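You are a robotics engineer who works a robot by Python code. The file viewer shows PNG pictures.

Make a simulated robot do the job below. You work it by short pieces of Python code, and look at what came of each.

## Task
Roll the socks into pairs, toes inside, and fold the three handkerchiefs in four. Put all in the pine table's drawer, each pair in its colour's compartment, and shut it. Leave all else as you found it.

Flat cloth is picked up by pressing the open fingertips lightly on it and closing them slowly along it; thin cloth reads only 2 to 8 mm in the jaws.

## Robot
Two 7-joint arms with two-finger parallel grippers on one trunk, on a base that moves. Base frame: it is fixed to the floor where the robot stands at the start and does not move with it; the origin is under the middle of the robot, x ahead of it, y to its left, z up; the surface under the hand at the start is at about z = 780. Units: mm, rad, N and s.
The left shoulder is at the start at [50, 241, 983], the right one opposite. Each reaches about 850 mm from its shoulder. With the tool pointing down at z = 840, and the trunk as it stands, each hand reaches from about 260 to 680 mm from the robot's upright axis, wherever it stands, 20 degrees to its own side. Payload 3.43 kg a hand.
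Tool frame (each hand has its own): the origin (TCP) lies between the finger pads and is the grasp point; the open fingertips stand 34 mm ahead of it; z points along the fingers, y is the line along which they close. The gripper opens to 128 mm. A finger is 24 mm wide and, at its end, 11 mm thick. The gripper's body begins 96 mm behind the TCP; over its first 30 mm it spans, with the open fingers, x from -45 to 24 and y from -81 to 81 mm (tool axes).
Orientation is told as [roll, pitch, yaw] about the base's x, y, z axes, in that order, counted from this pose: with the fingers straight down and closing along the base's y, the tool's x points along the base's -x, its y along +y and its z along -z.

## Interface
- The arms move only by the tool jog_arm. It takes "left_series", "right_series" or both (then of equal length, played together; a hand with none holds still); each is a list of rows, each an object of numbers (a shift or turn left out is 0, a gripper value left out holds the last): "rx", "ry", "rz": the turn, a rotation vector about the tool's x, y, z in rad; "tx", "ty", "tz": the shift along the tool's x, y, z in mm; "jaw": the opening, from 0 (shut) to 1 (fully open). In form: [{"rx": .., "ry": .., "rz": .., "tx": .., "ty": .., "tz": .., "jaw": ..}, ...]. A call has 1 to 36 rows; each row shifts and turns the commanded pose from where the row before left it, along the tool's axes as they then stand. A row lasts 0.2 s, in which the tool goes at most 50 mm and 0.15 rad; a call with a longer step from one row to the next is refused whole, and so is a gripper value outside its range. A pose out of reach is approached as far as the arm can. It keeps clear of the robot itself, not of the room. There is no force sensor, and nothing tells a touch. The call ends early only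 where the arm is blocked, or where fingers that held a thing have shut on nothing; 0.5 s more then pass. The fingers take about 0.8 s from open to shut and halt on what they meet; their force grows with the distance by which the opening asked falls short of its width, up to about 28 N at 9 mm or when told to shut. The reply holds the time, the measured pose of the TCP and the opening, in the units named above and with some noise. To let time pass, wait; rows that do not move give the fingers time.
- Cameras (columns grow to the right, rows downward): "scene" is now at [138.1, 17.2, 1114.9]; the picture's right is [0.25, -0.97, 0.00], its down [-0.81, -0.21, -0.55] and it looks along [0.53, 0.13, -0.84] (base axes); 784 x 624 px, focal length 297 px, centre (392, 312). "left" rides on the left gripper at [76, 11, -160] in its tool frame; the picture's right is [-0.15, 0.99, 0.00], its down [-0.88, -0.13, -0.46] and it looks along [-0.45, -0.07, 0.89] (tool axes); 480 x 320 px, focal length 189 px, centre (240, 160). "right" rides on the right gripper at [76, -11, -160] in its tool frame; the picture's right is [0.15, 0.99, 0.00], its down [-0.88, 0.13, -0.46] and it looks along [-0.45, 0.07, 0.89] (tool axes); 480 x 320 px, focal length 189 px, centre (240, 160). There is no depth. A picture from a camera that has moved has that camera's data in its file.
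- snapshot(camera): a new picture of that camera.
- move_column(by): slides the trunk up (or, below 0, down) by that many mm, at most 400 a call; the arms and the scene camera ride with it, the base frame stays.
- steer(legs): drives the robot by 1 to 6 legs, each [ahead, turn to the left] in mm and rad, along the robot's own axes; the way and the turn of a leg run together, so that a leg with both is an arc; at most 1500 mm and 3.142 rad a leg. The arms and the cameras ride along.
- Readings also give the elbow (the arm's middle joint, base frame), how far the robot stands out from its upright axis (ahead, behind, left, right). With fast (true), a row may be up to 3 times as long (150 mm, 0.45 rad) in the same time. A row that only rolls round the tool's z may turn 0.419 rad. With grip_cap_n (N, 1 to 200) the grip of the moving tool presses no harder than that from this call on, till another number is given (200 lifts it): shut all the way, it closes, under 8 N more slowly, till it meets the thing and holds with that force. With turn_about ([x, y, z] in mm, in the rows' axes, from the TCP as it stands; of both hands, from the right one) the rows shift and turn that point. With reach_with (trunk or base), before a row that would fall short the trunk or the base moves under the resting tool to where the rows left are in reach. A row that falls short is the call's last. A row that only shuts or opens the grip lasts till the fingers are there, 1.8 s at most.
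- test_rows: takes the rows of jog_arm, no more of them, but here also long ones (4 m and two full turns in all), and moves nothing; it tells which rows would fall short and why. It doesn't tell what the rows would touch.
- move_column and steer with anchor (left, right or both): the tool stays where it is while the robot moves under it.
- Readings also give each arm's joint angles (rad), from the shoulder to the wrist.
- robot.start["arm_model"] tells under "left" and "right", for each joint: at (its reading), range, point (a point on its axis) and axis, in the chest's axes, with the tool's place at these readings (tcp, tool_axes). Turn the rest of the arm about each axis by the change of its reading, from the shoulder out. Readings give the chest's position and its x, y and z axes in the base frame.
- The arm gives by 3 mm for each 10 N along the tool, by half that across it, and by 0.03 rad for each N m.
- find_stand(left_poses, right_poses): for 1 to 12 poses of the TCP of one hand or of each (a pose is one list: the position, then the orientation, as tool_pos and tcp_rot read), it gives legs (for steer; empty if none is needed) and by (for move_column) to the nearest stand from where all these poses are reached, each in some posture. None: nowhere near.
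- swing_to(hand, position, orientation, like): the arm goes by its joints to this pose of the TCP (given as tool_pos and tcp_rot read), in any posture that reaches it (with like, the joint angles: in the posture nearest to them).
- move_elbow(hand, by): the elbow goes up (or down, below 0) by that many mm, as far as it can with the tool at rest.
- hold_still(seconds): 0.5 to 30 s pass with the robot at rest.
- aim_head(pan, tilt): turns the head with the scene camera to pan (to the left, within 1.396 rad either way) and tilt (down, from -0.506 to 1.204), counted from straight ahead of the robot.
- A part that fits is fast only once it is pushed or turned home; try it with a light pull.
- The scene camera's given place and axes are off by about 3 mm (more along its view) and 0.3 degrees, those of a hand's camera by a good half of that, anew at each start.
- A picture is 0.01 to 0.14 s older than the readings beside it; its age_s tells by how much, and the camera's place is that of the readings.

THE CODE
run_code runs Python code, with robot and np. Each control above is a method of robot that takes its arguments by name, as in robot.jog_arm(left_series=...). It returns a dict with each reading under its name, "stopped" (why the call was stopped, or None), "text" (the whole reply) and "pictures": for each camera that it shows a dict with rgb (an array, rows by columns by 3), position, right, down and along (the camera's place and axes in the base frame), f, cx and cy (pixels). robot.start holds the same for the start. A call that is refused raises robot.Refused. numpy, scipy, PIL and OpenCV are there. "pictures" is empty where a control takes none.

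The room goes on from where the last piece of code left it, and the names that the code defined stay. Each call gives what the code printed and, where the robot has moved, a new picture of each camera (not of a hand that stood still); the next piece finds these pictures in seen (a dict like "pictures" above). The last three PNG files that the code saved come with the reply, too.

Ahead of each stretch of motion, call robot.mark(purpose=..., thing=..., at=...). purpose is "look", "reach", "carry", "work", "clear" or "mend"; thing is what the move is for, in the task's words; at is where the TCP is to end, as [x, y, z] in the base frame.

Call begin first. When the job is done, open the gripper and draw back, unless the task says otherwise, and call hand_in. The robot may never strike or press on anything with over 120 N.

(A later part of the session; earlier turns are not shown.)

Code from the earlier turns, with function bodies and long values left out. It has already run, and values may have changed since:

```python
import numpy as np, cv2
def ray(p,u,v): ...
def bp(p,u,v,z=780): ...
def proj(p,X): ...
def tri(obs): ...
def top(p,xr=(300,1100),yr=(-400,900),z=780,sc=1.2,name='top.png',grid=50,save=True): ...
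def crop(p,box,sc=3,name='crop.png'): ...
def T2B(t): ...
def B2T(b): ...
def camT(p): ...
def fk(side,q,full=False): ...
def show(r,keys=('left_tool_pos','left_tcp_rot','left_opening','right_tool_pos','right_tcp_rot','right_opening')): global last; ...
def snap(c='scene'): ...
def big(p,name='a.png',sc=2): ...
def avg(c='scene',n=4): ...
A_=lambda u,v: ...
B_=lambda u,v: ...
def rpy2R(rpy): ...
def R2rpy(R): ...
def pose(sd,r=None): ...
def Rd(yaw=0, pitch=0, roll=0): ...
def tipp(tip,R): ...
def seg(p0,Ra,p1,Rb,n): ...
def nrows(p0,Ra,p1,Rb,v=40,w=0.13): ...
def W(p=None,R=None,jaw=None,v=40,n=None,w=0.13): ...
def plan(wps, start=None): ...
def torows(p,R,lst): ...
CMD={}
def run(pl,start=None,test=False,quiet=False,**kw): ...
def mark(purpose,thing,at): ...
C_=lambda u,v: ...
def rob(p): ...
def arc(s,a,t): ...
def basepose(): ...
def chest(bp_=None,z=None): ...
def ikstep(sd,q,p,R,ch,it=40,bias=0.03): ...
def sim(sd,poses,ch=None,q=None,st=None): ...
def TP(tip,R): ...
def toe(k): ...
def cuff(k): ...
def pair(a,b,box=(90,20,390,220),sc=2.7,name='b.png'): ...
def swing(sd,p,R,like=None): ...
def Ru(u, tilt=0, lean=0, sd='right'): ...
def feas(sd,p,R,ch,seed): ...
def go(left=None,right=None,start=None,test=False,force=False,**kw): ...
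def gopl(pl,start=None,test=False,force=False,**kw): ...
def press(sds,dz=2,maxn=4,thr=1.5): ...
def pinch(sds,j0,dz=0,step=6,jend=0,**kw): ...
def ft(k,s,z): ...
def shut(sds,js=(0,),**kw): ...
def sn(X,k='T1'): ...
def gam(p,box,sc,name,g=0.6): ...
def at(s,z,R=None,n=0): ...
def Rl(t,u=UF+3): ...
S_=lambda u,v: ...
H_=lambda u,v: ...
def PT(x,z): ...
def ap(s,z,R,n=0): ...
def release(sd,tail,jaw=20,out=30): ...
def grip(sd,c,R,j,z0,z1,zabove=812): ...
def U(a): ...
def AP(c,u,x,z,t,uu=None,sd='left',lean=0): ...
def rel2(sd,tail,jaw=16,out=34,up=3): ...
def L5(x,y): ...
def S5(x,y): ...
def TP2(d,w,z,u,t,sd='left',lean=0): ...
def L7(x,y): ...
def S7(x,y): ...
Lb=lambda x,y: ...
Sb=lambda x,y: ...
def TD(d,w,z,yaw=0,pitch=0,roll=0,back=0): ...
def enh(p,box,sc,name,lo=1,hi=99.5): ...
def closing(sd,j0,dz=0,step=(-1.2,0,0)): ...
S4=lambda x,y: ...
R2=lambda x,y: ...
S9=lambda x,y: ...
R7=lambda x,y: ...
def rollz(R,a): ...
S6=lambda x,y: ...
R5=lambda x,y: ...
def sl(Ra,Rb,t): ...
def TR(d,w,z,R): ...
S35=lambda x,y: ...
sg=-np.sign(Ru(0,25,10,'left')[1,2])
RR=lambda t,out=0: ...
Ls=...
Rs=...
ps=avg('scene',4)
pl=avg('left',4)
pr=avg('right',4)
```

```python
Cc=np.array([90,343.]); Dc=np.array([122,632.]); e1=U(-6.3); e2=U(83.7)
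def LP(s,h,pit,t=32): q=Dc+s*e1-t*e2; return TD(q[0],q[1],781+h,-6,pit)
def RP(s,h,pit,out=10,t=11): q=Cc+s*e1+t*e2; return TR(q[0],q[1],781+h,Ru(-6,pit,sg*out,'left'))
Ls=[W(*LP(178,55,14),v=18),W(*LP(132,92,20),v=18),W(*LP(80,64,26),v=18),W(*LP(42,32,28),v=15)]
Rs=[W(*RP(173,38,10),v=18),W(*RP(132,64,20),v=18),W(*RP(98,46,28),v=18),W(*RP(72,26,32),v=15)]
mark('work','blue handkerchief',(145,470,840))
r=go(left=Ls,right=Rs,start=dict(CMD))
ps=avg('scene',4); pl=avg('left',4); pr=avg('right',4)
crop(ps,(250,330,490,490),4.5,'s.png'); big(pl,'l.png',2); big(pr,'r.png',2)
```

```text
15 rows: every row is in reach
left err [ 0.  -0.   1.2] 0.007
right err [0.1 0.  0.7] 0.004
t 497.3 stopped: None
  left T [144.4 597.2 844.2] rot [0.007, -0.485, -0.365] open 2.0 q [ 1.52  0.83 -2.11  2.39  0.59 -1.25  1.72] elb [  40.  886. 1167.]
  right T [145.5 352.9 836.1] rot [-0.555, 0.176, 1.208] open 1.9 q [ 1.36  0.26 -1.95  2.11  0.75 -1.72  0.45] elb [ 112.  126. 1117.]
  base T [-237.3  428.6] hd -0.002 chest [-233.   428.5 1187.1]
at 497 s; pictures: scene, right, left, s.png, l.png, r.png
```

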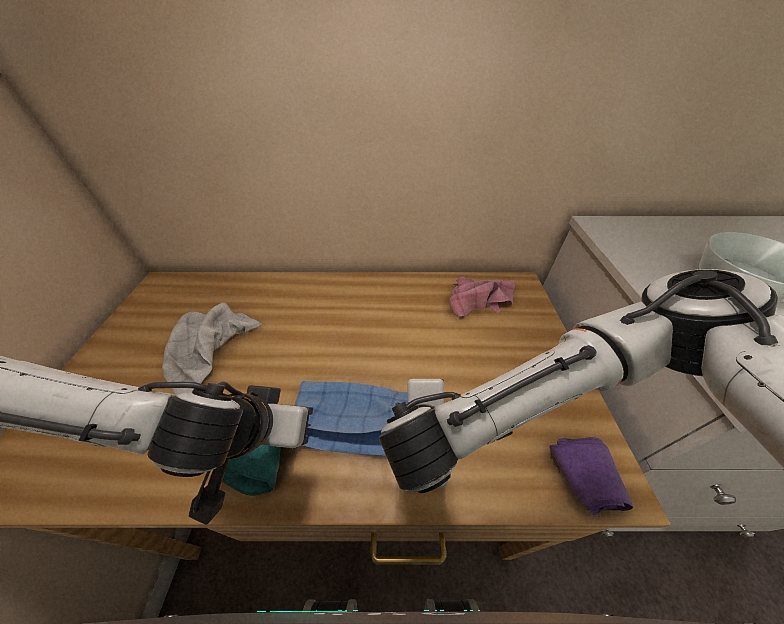

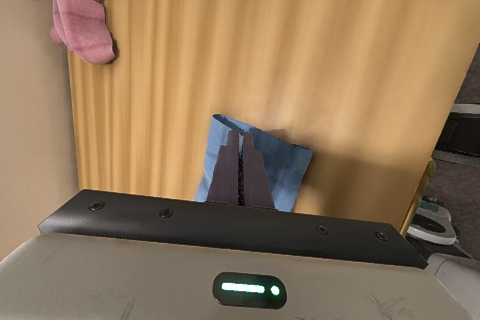

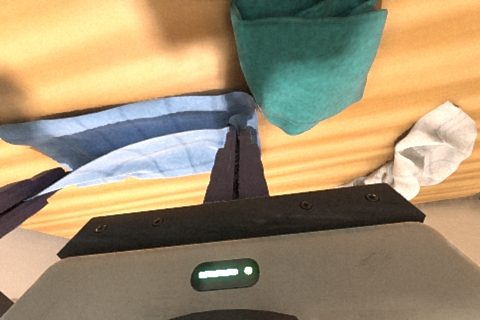

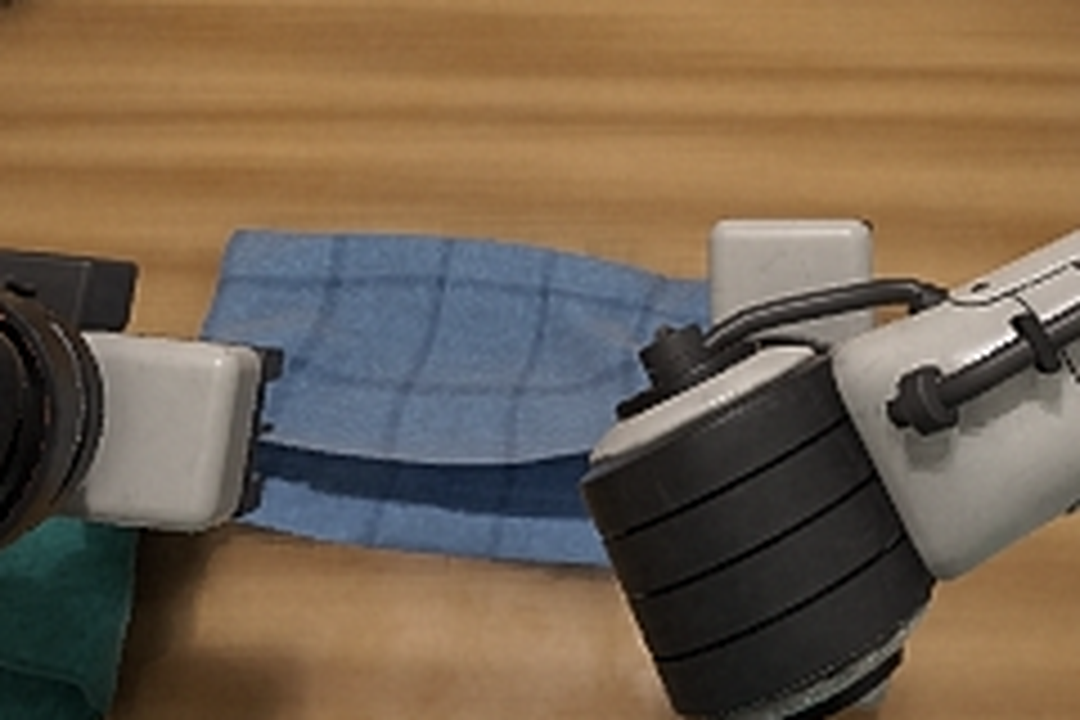

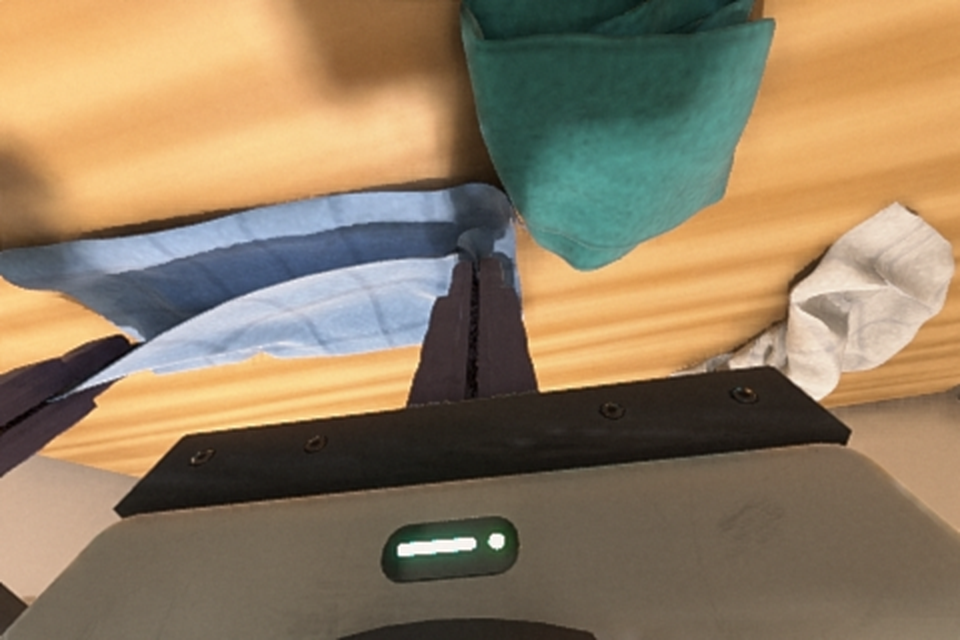

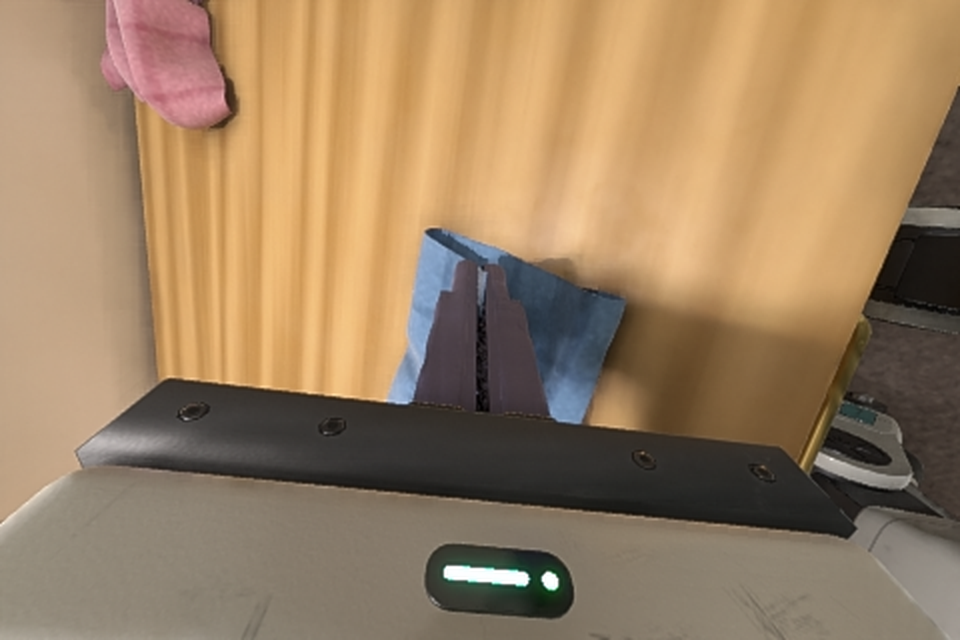

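```python
print('C',bp(pr,313,149,783),'foldR',bp(pr,212.5,115,790),'D',bp(pl,250,94,786),'foldL',bp(ps,250+236/4.5,330+232/4.5,792))
print('fold mid',bp(ps,250+450/4.5,330+237/4.5,792),bp(ps,250+660/4.5,330+275/4.5,792))
print('hem mid',tri([(ps,250+392/4.5,330+460/4.5),(pl,140,141)]), 'bottom hem',bp(ps,250+380/4.5,330+545/4.5,783),bp(ps,250+560/4.5,330+563/4.5,783))
enh(pl,(190,80,290,170),9,'l.png'); enh(pr,(190,100,330,220),7,'r.png')
```

```text
C [ 89.72381994 340.30689166 783.        ] foldR [217.26454946 324.33595654 790.        ] D [125.53765831 618.48252458 786.        ] foldL [244.10054371 612.22239617 792.        ]
fold mid [241.03326688 513.33234882 792.        ] [221.24645782 417.12168667 792.        ]
hem mid (array([116.15401442, 517.18744954, 834.36149989]), [array([1. , 3.1]), array([4.4, 4.3])]) bottom hem [108.61757976 529.44258107 783.        ] [101.53484688 458.0520894  783.        ]
at 497 s; pictures: l.png, r.png
```

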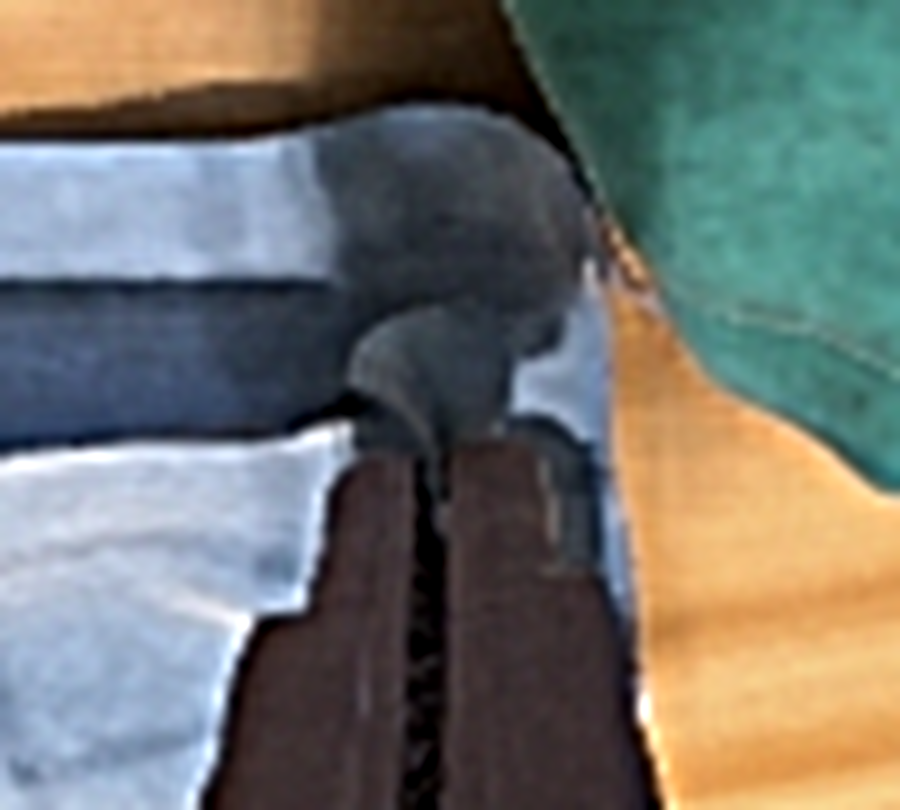

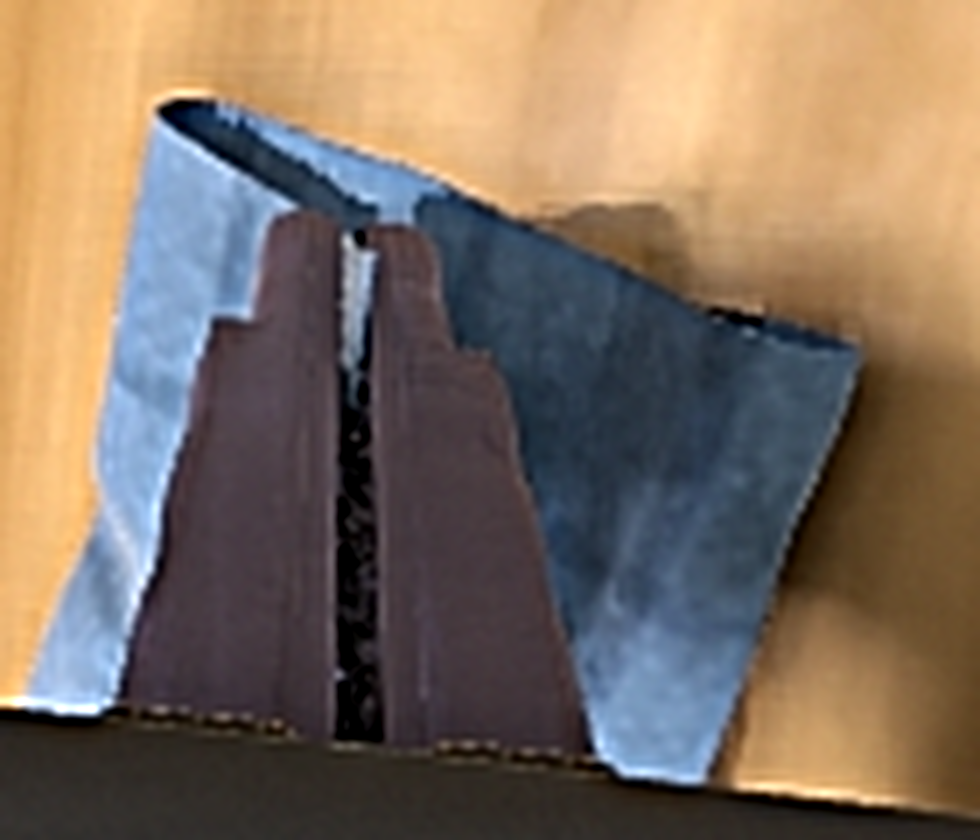

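```python
mark('work','blue handkerchief',(143,470,822))
Ls=[W(*LP(38,10,28),v=9),W(*LP(38,9,28),n=1),W(*LP(38,10,28),n=1),W(*LP(38,9,28),n=3),W(*LP(38,9,28,26),jaw=14,n=1),W(*LP(38,10,28,22),jaw=24,n=1),W(*LP(38,13,28,21),jaw=24,n=1),W(*LP(38,45,26,21),jaw=24,n=2)]
Rs=[W(*RP(68,16,34),v=9),W(*RP(68,17,34,10,10),jaw=14,n=1),W(*RP(68,17,34,10,8),jaw=14,n=1),W(*RP(68,17,34,10,-28),n=3),W(*RP(68,22,34,10,-42),n=1),W(*RP(70,35,32,8,-56),n=1),W(*RP(75,55,30,6,-72),n=1),W(*RP(90,95,24,0,-105),n=2)]
r=go(left=Ls,right=Rs,start=dict(CMD))
ps=avg('scene',4); pl=avg('left',4); pr=avg('right',4)
top(ps,(40,300),(290,680),785,3,'t.png',20); big(pl,'l.png',2); big(pr,'r.png',2)
```

```text
13 rows: every row is in reach
left err [-0.5  0.3  0.8] 0.007
right err [-0.5  0.1 -0.1] 0.001
t 500.4 stopped: None
  left T [142.2 608.8 857.4] rot [0.0, -0.459, -0.365] open 24.0 q [ 1.58  0.89 -2.12  2.41  0.66 -1.22  1.66] elb [  28.  899. 1182.]
  right T [153.7 230.3 907. ] rot [-0.419, 0.0, 1.211] open 13.8 q [ 1.64  0.92 -1.94  2.4   0.93 -1.36  0.13] elb [  18.  -49. 1198.]
  base T [-237.3  428.6] hd -0.002 chest [-232.8  428.8 1191.2]
at 500 s; pictures: scene, right, left, t.png, l.png, r.png
```

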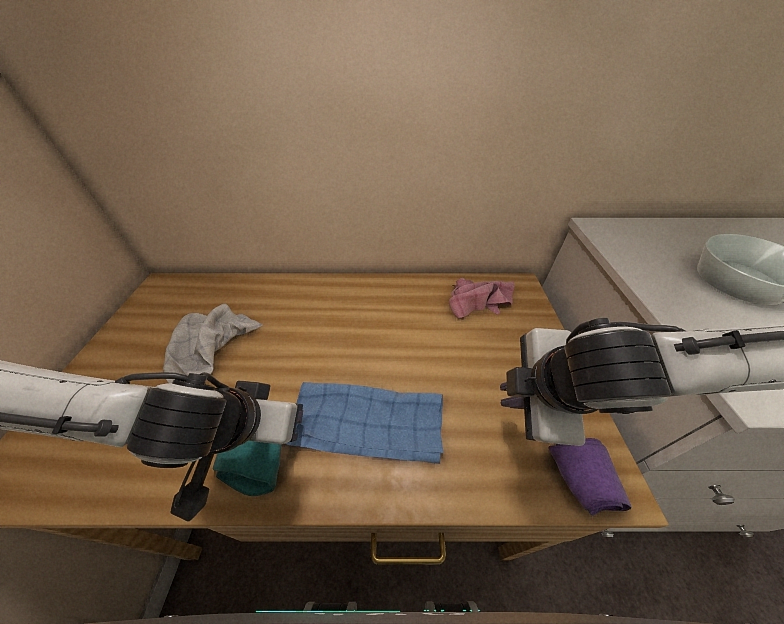

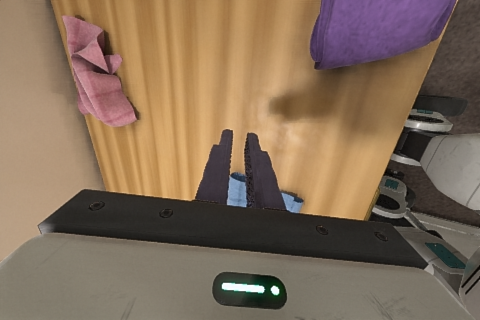

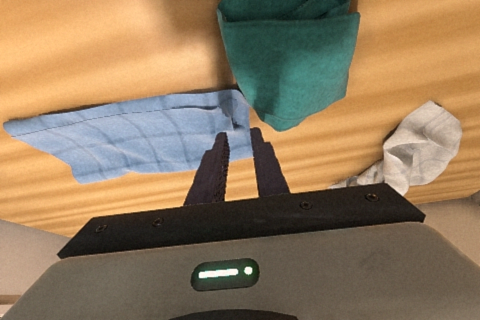

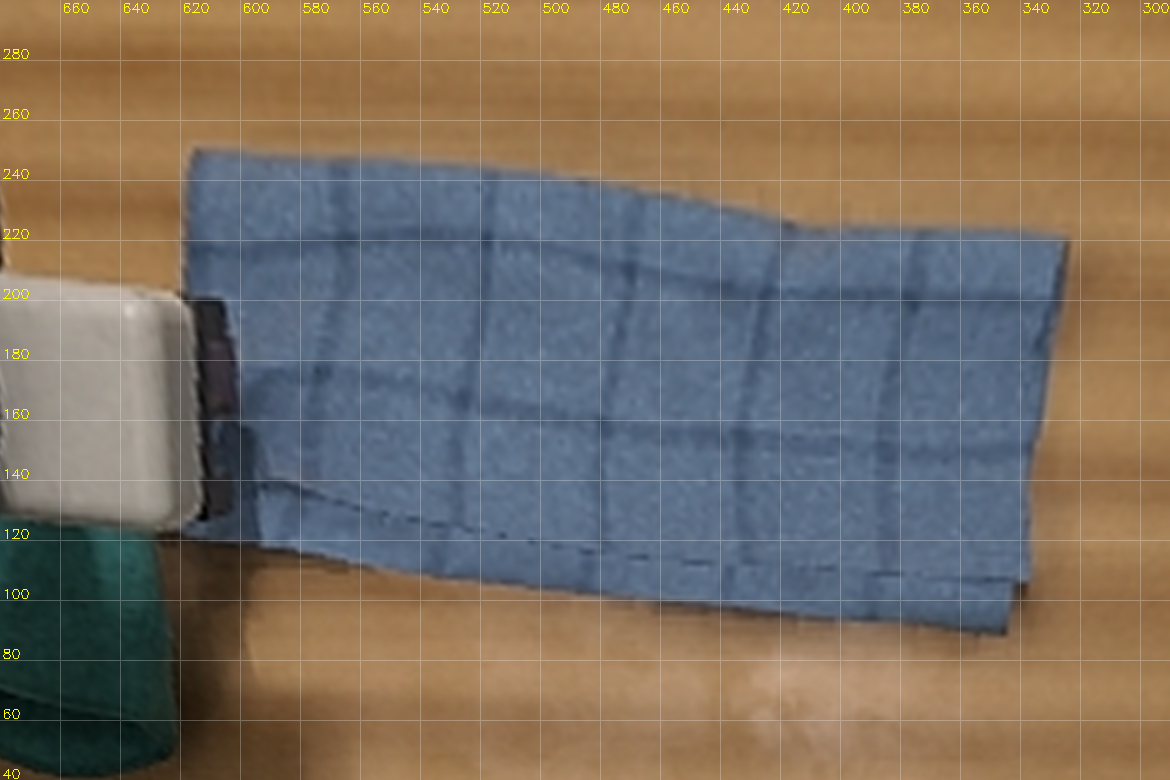

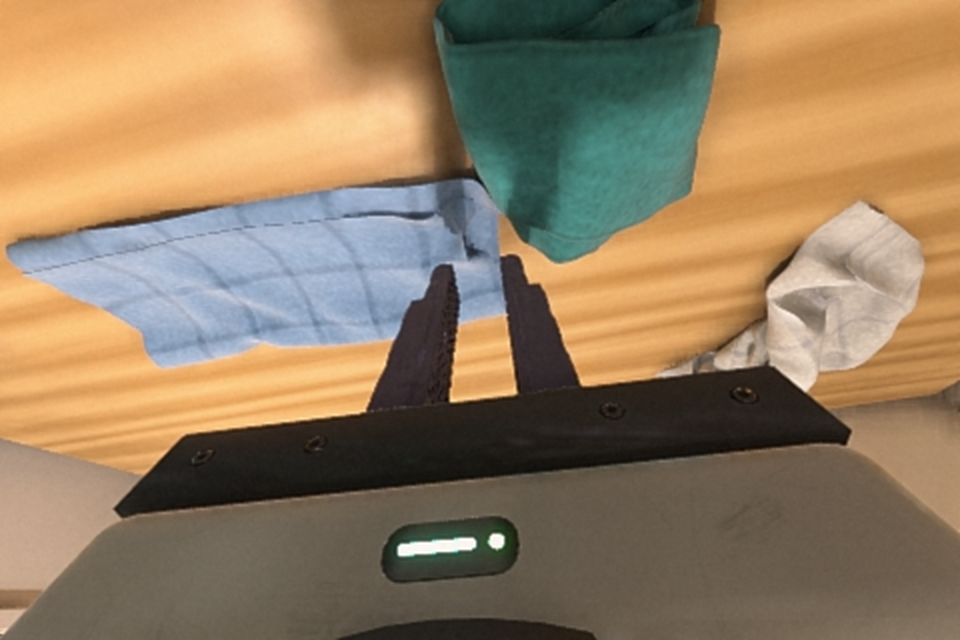

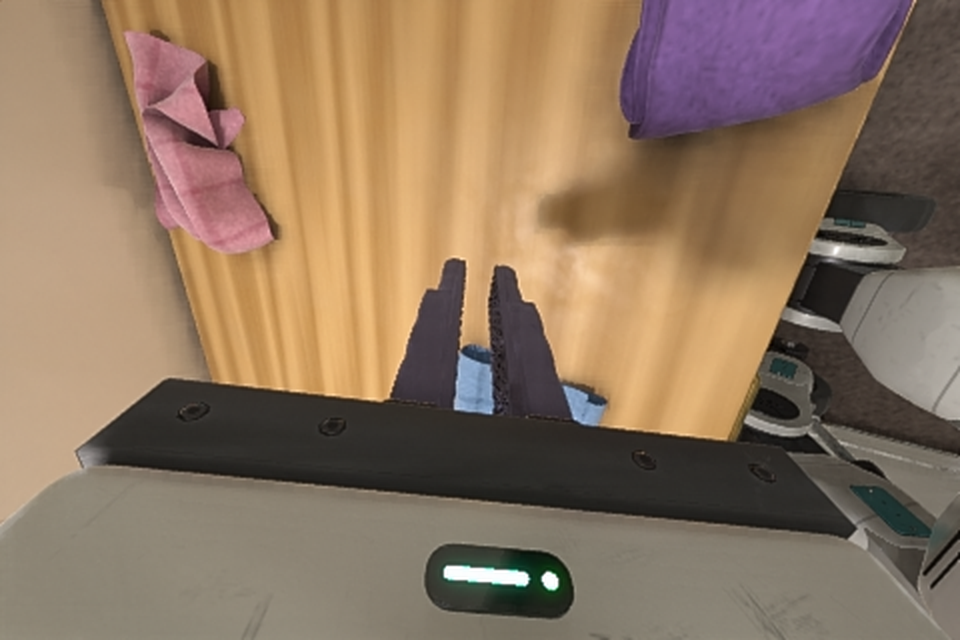

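```python
pl=avg('left',8); enh(pl,(190,80,280,170),10,'l.png'); top(pl,(100,220),(540,660),786,7,'t.png',10)
```

```text
at 500 s; pictures: l.png, t.png
```

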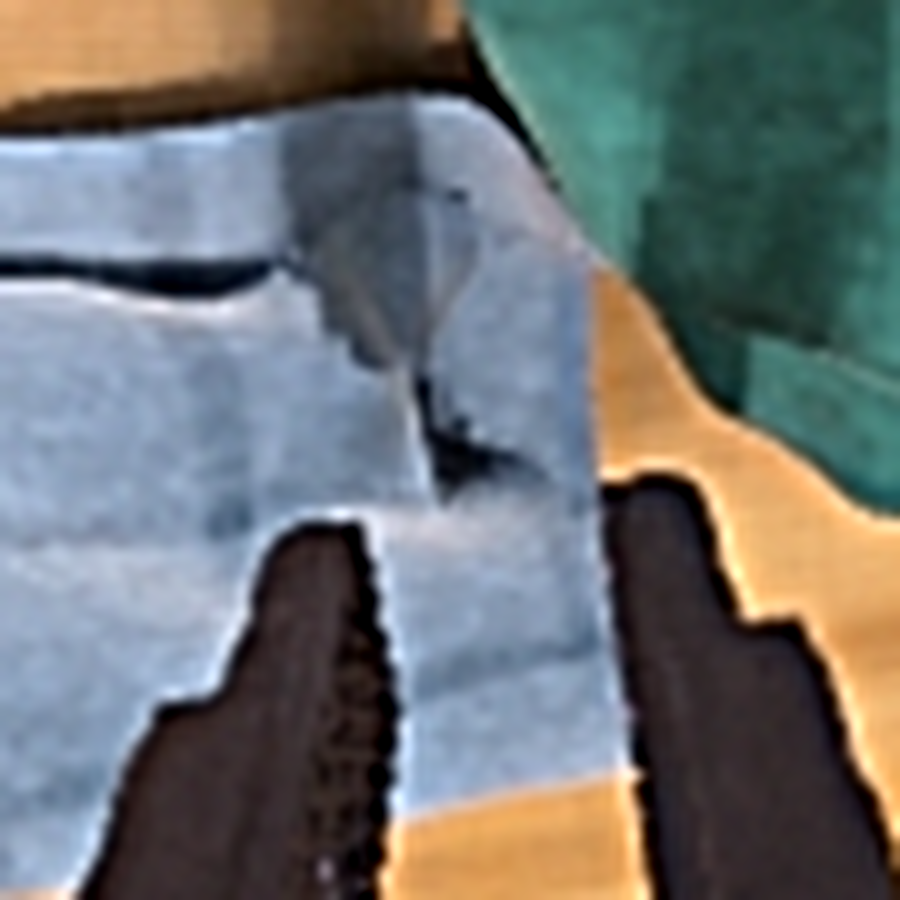

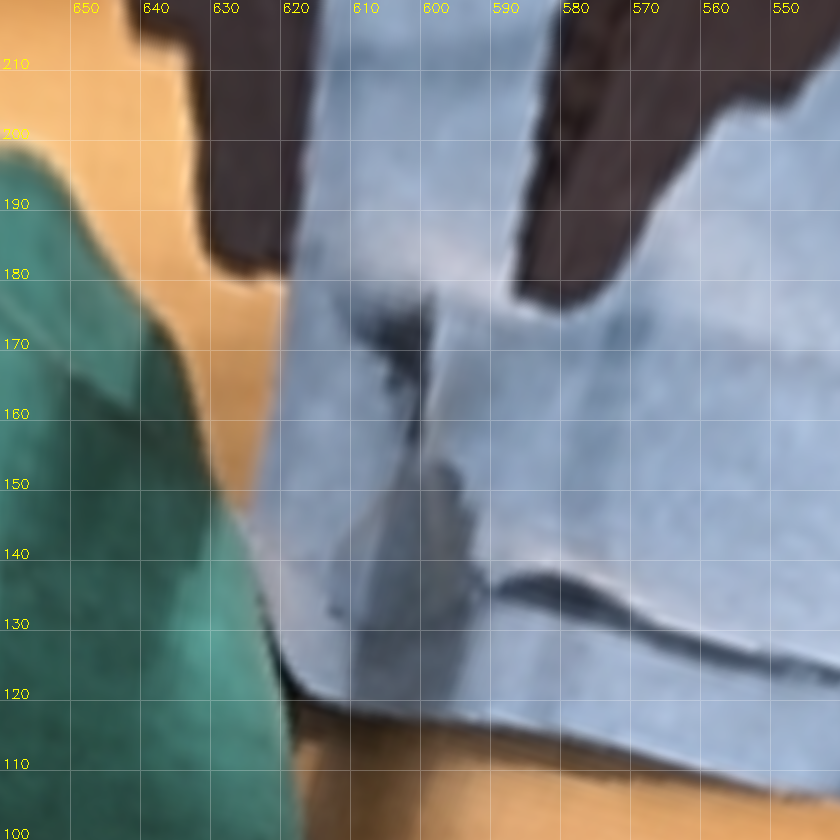

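```python
u2=83; hem=np.array([157,335.]); c=hem+U(u2)*21
Rl=Ru(u2,0,0,'right')
mark('reach','blue handkerchief',(c[0],c[1],814))
r=go(left=[W(*TR(165,520,850,Rd(-7,14)),jaw=30,v=35),W(*TR(c[0],c[1]+8,822,Rl),jaw=30,v=35),W(*TR(c[0],c[1],795,Rl),v=14),W(*TR(c[0],c[1],779.3,Rl),v=8)],
     right=[W(*TR(290,190,905,Ru(0,24,0,'left')),jaw=30,v=35),W(*TR(440,200,895,Ru(0,26,0,'left')),v=35),W(*TR(455,200,890,Ru(0,27,0,'left'))),W(*TR(460,200,888,Ru(0,28,0,'left')))],start=dict(CMD))
pl=avg('left',4); pr=avg('right',6); enh(pl,(150,40,330,190),5,'l.png'); big(pr,'r.png',2.5)
```

```text
14 rows: every row is in reach
left err [-0.2  0.3  2.4] 0.006
right err [-0.5 -0.8  0.4] 0.004
t 503.7 stopped: None
  left T [159.4 356.2 815.7] rot [-0.002, -0.004, -0.382] open 29.9 q [ 1.44 -0.03 -1.87  1.45  1.47 -1.26  1.4 ] elb [ 124.  641. 1144.]
  right T [443.5 199.2 918.4] rot [-0.492, -0.002, 1.316] open 29.8 q [ 1.6   0.56 -1.83  1.24  1.32 -0.97 -0.77] elb [  88.   37. 1191.]
  base T [-237.3  428.6] hd -0.002 chest [-233.2  428.7 1189.7]
at 504 s; pictures: scene, right, left, l.png, r.png
```

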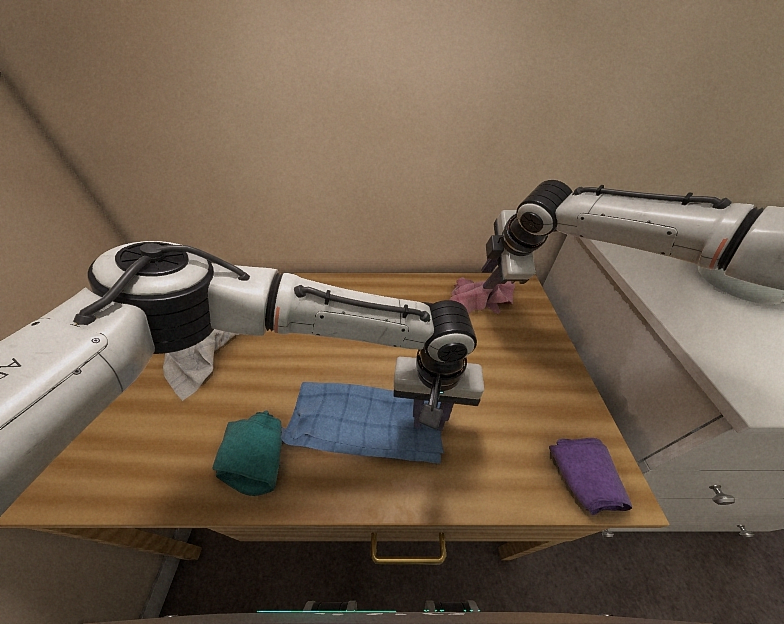

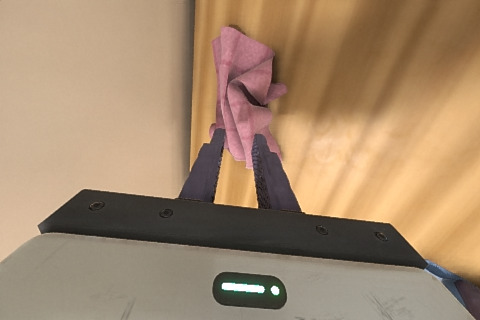

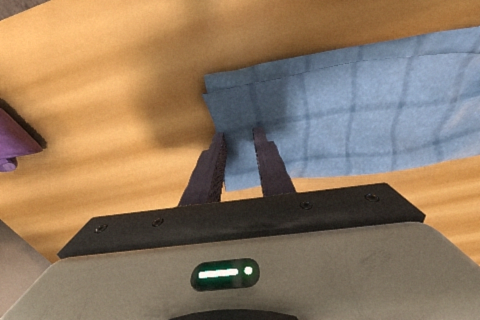

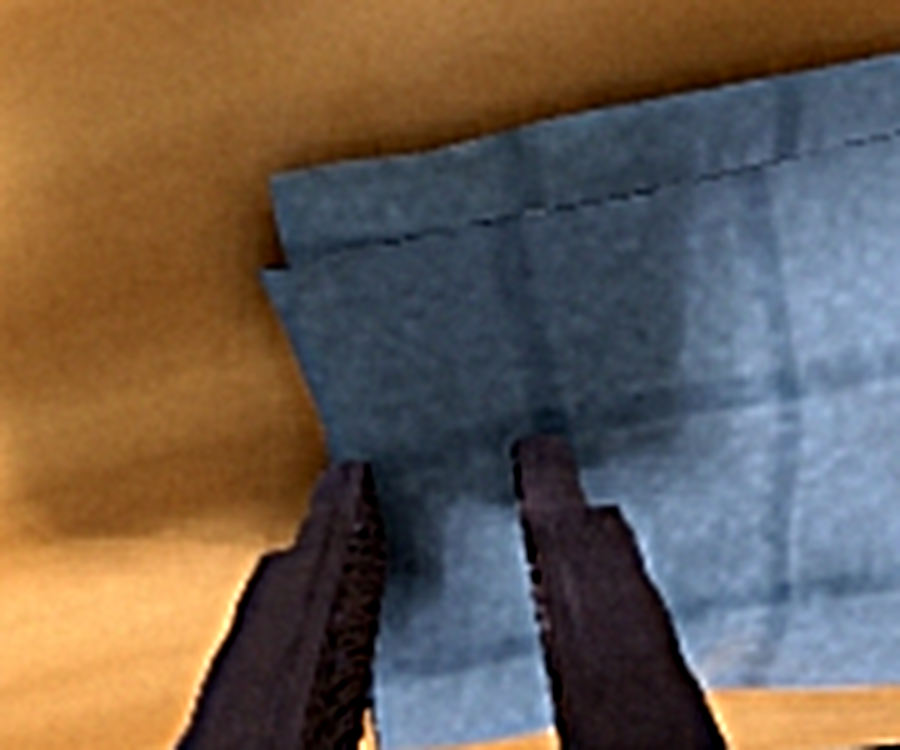

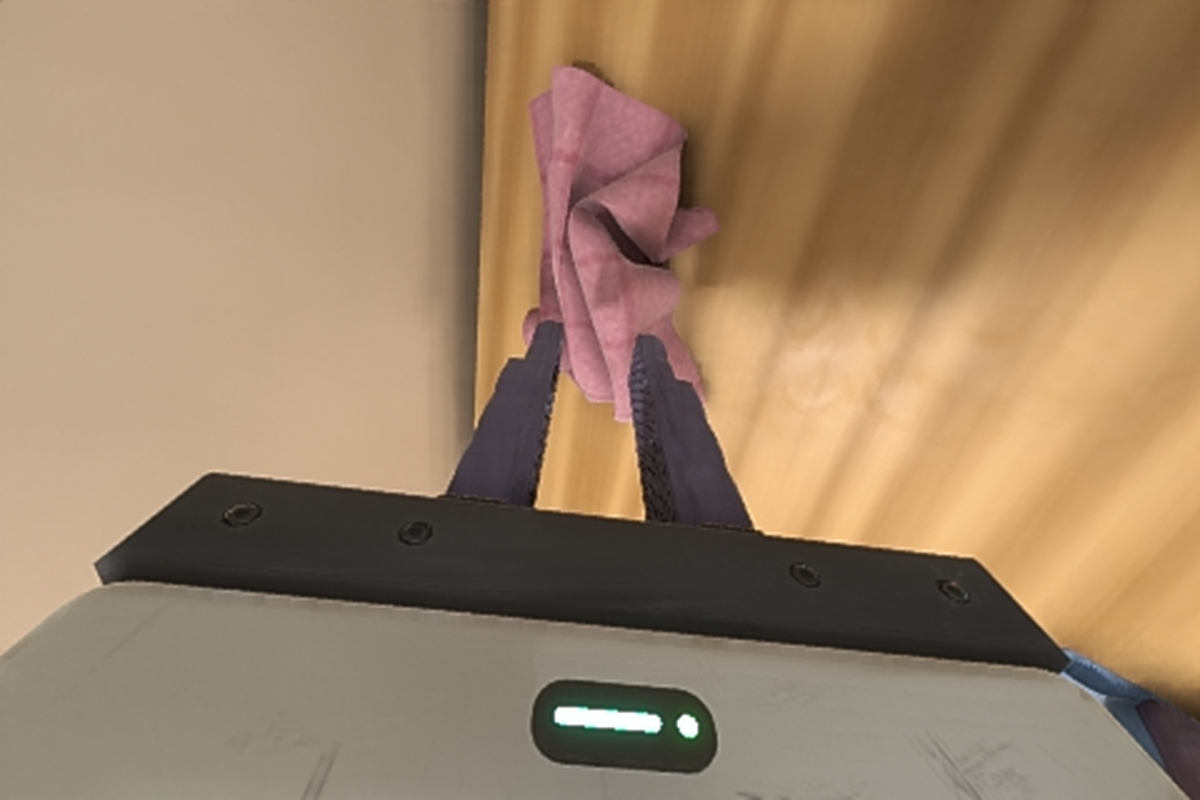

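```python
r=go(left=closing('left',30,1.8,step=(-0.15,-1.2,0)),start=dict(CMD))
if r['left_opening']>1:
    mark('work','blue handkerchief',(160,350,860))
    def FP(x,h,t,cc=c,u=u2): q=cc+U(u)*x; return TR(q[0],q[1],781+h,Ru(u,t,0,'right'))
    r=go(left=[W(*FP(-18,8,0),v=10),W(*FP(-4,45,-6),v=16)],start=dict(CMD))
pl=avg('left',4); ps=avg('scene',4); enh(pl,(150,40,380,200),4.5,'l.png'); crop(ps,(250,330,490,490),4.5,'s.png')
```

```text
6 rows: every row is in reach
left err [-0.4  0.2  4.3] 0.007
t 505.2 stopped: None
  left T [158.4 350.  815.8] rot [0.0, -0.005, -0.384] open 0.0 q [ 1.44 -0.05 -1.87  1.43  1.47 -1.27  1.4 ] elb [ 123.  634. 1143.]
  right T [443.9 199.5 918.8] rot [-0.492, -0.002, 1.316] open 29.8 q [ 1.6   0.56 -1.83  1.23  1.32 -0.97 -0.78] elb [  88.   37. 1191.]
  base T [-237.3  428.6] hd -0.002 chest [-233.6  429.  1189.5]
at 505 s; pictures: scene, left, l.png, s.png
```

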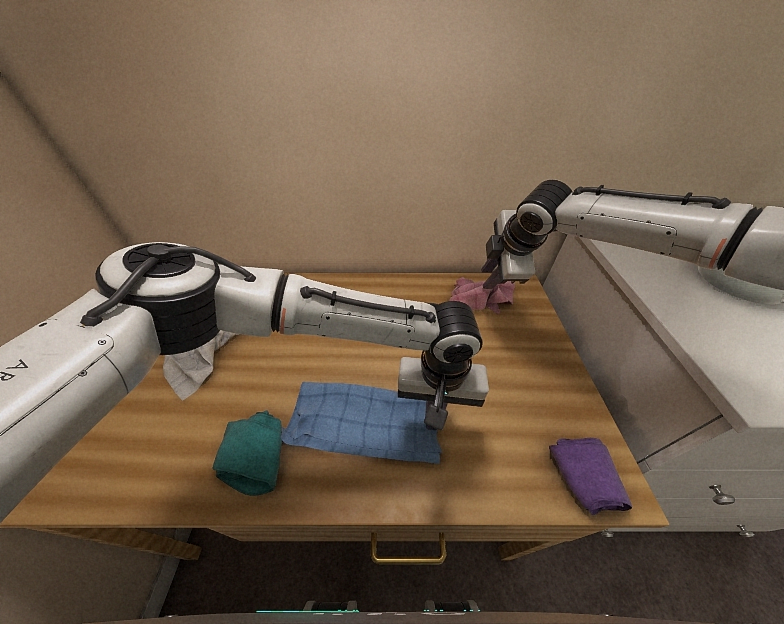

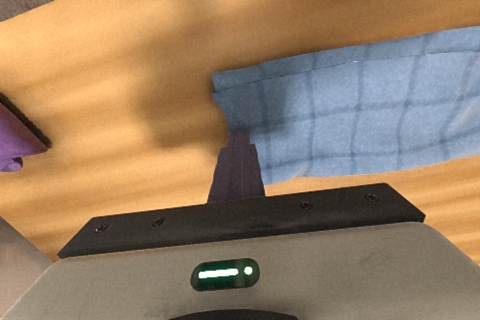

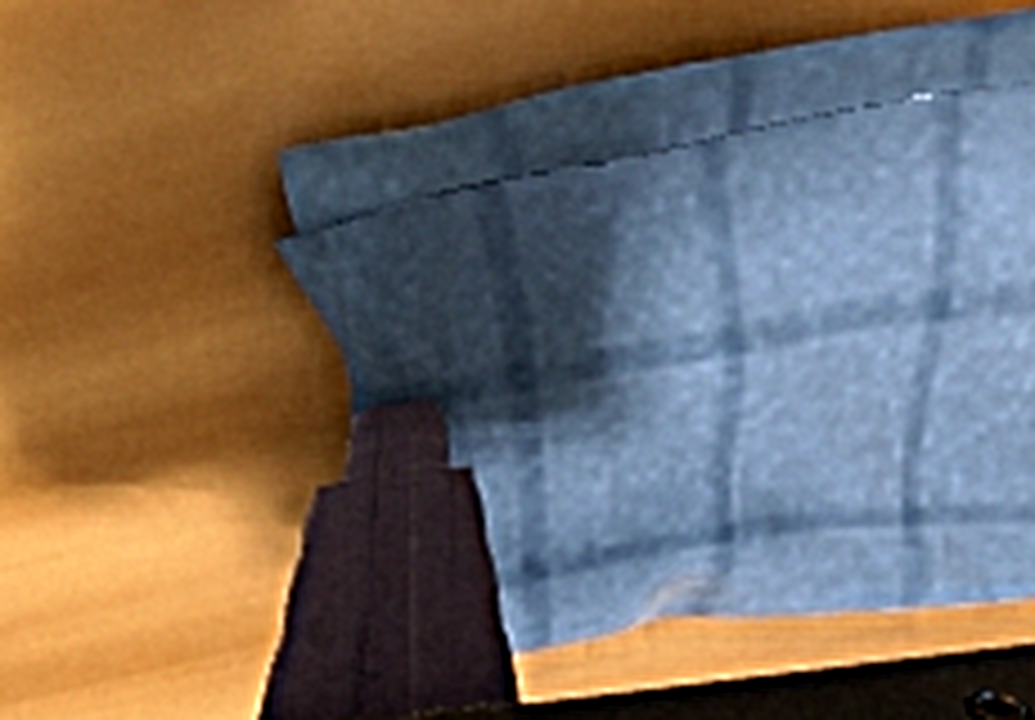

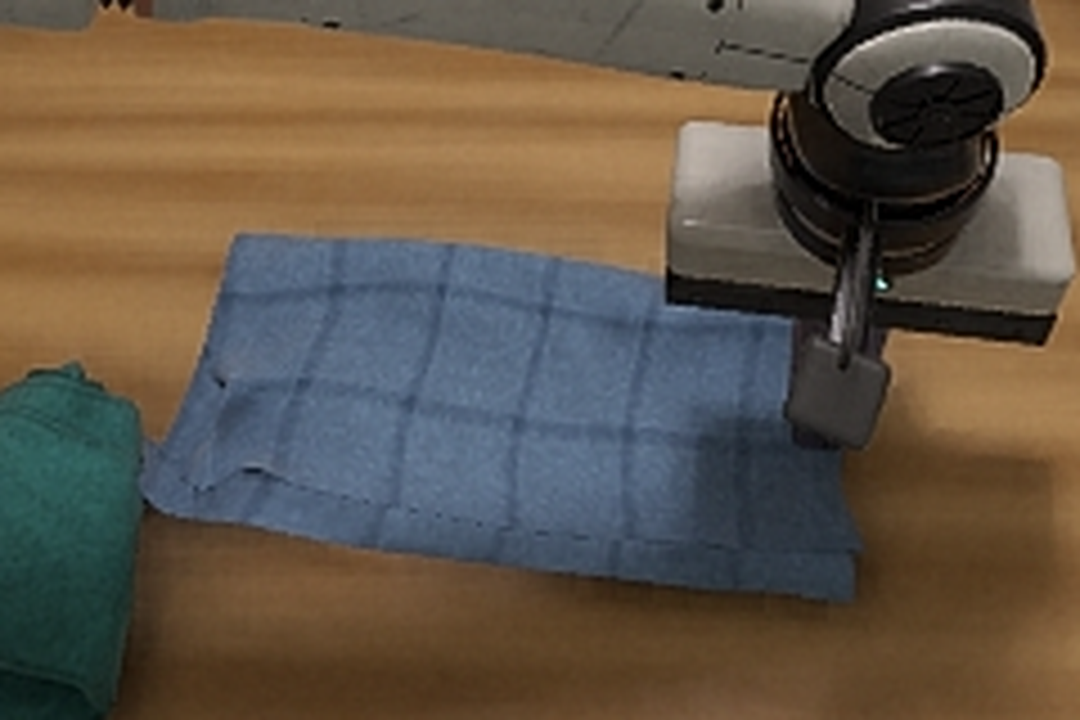

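```python
def FP(x,h,t,cc,u=u2,lean=0): q=np.array(cc)+U(u)*x; return TR(q[0],q[1],781+h,Ru(u,t,lean,'right'))
print(Ru(83,0,12,'right')[:,2])
c=np.array([158.,355.])
mark('mend','blue handkerchief',(158,355,826))
r=go(left=[W(*FP(-4,8,0,c),n=1),W(*FP(0,13,2,c),jaw=48,n=3)],start=dict(CMD))
pl=avg('left',4); top(pl,(80,240),(300,420),783,6,'l.png',10)
```

```text
[-0.20636195  0.02533806 -0.9781476 ]
4 rows: every row is in reach
left err [-0.7 -0.   0. ] 0.002
t 506.3 stopped: None
  left T [157.1 353.8 828. ] rot [0.035, 0.0, -0.377] open 48.1 q [ 1.46 -0.05 -1.85  1.44  1.49 -1.32  1.41] elb [ 124.  632. 1151.]
  right T [444.3 199.  918.6] rot [-0.492, -0.002, 1.316] open 29.8 q [ 1.6   0.56 -1.83  1.23  1.32 -0.97 -0.78] elb [  88.   37. 1191.]
  base T [-237.3  428.6] hd -0.002 chest [-233.   428.4 1189.4]
at 506 s; pictures: scene, left, l.png
```

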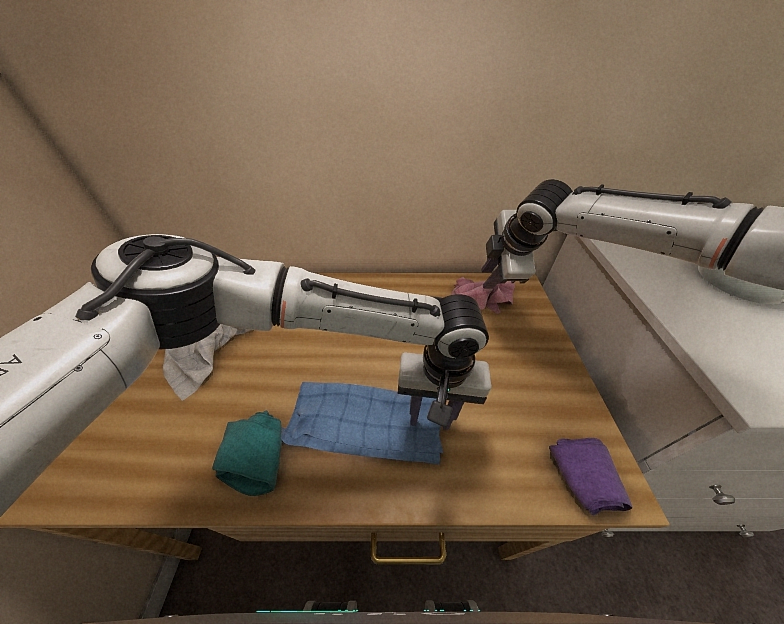

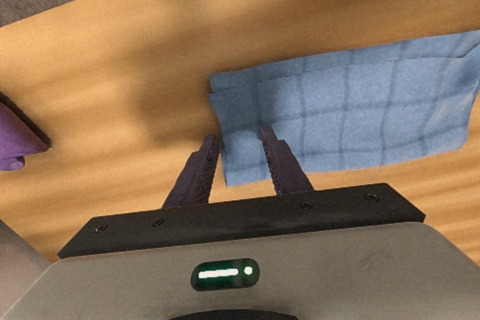

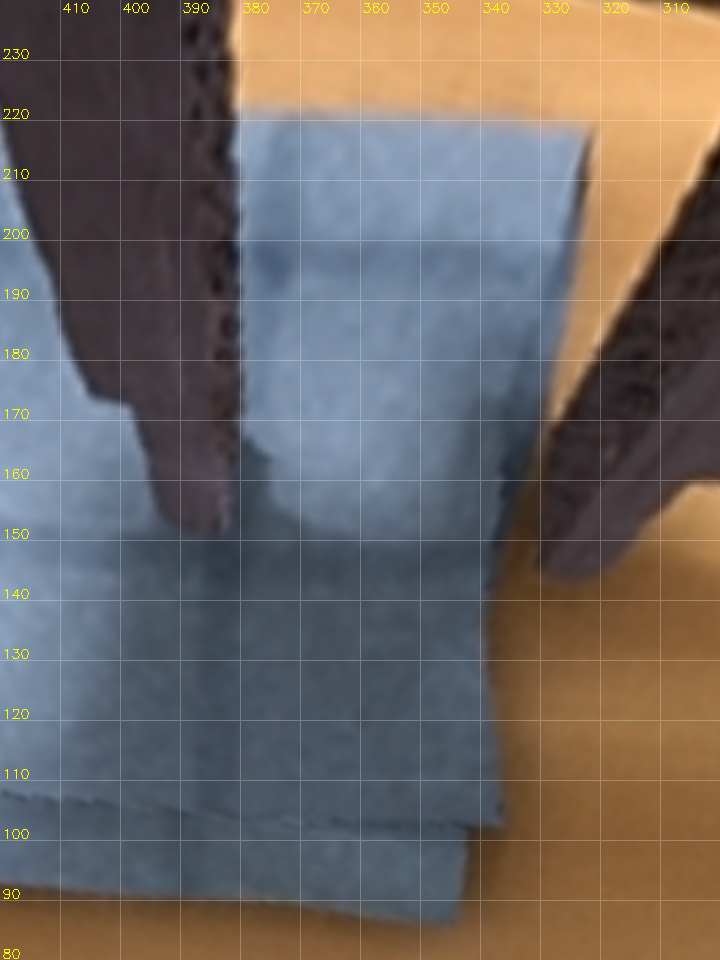

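```python
c=np.array([157.5,351.])
mark('mend','blue handkerchief',(157,351,814))
ws=[W(*FP(0,-2,2.5,c),jaw=48,v=8)]+[W(*FP(-1.2*(i+1),-2.2,2.5,c),jaw=j,n=1) for i,j in enumerate([48,40,32,24,16,8,0,0,0])]
r=go(left=ws,start=dict(CMD))
pl=avg('left',4); ps=avg('scene',4); enh(pl,(150,40,380,200),4.5,'l.png'); crop(ps,(250,330,490,490),4.5,'s.png')
```

```text
11 rows: every row is in reach
left err [0.2 0.7 2.4] 0.009
t 508.8 stopped: None
  left T [156.2 339.5 815.2] rot [0.052, -0.002, -0.377] open 4.1 q [ 1.43 -0.12 -1.87  1.36  1.48 -1.32  1.4 ] elb [ 119.  612. 1141.]
  right T [444.1 199.3 918.7] rot [-0.492, -0.002, 1.316] open 29.8 q [ 1.6   0.56 -1.83  1.23  1.32 -0.97 -0.78] elb [  88.   37. 1191.]
  base T [-237.3  428.6] hd -0.002 chest [-233.3  428.9 1189.5]
at 509 s; pictures: scene, left, l.png, s.png
```

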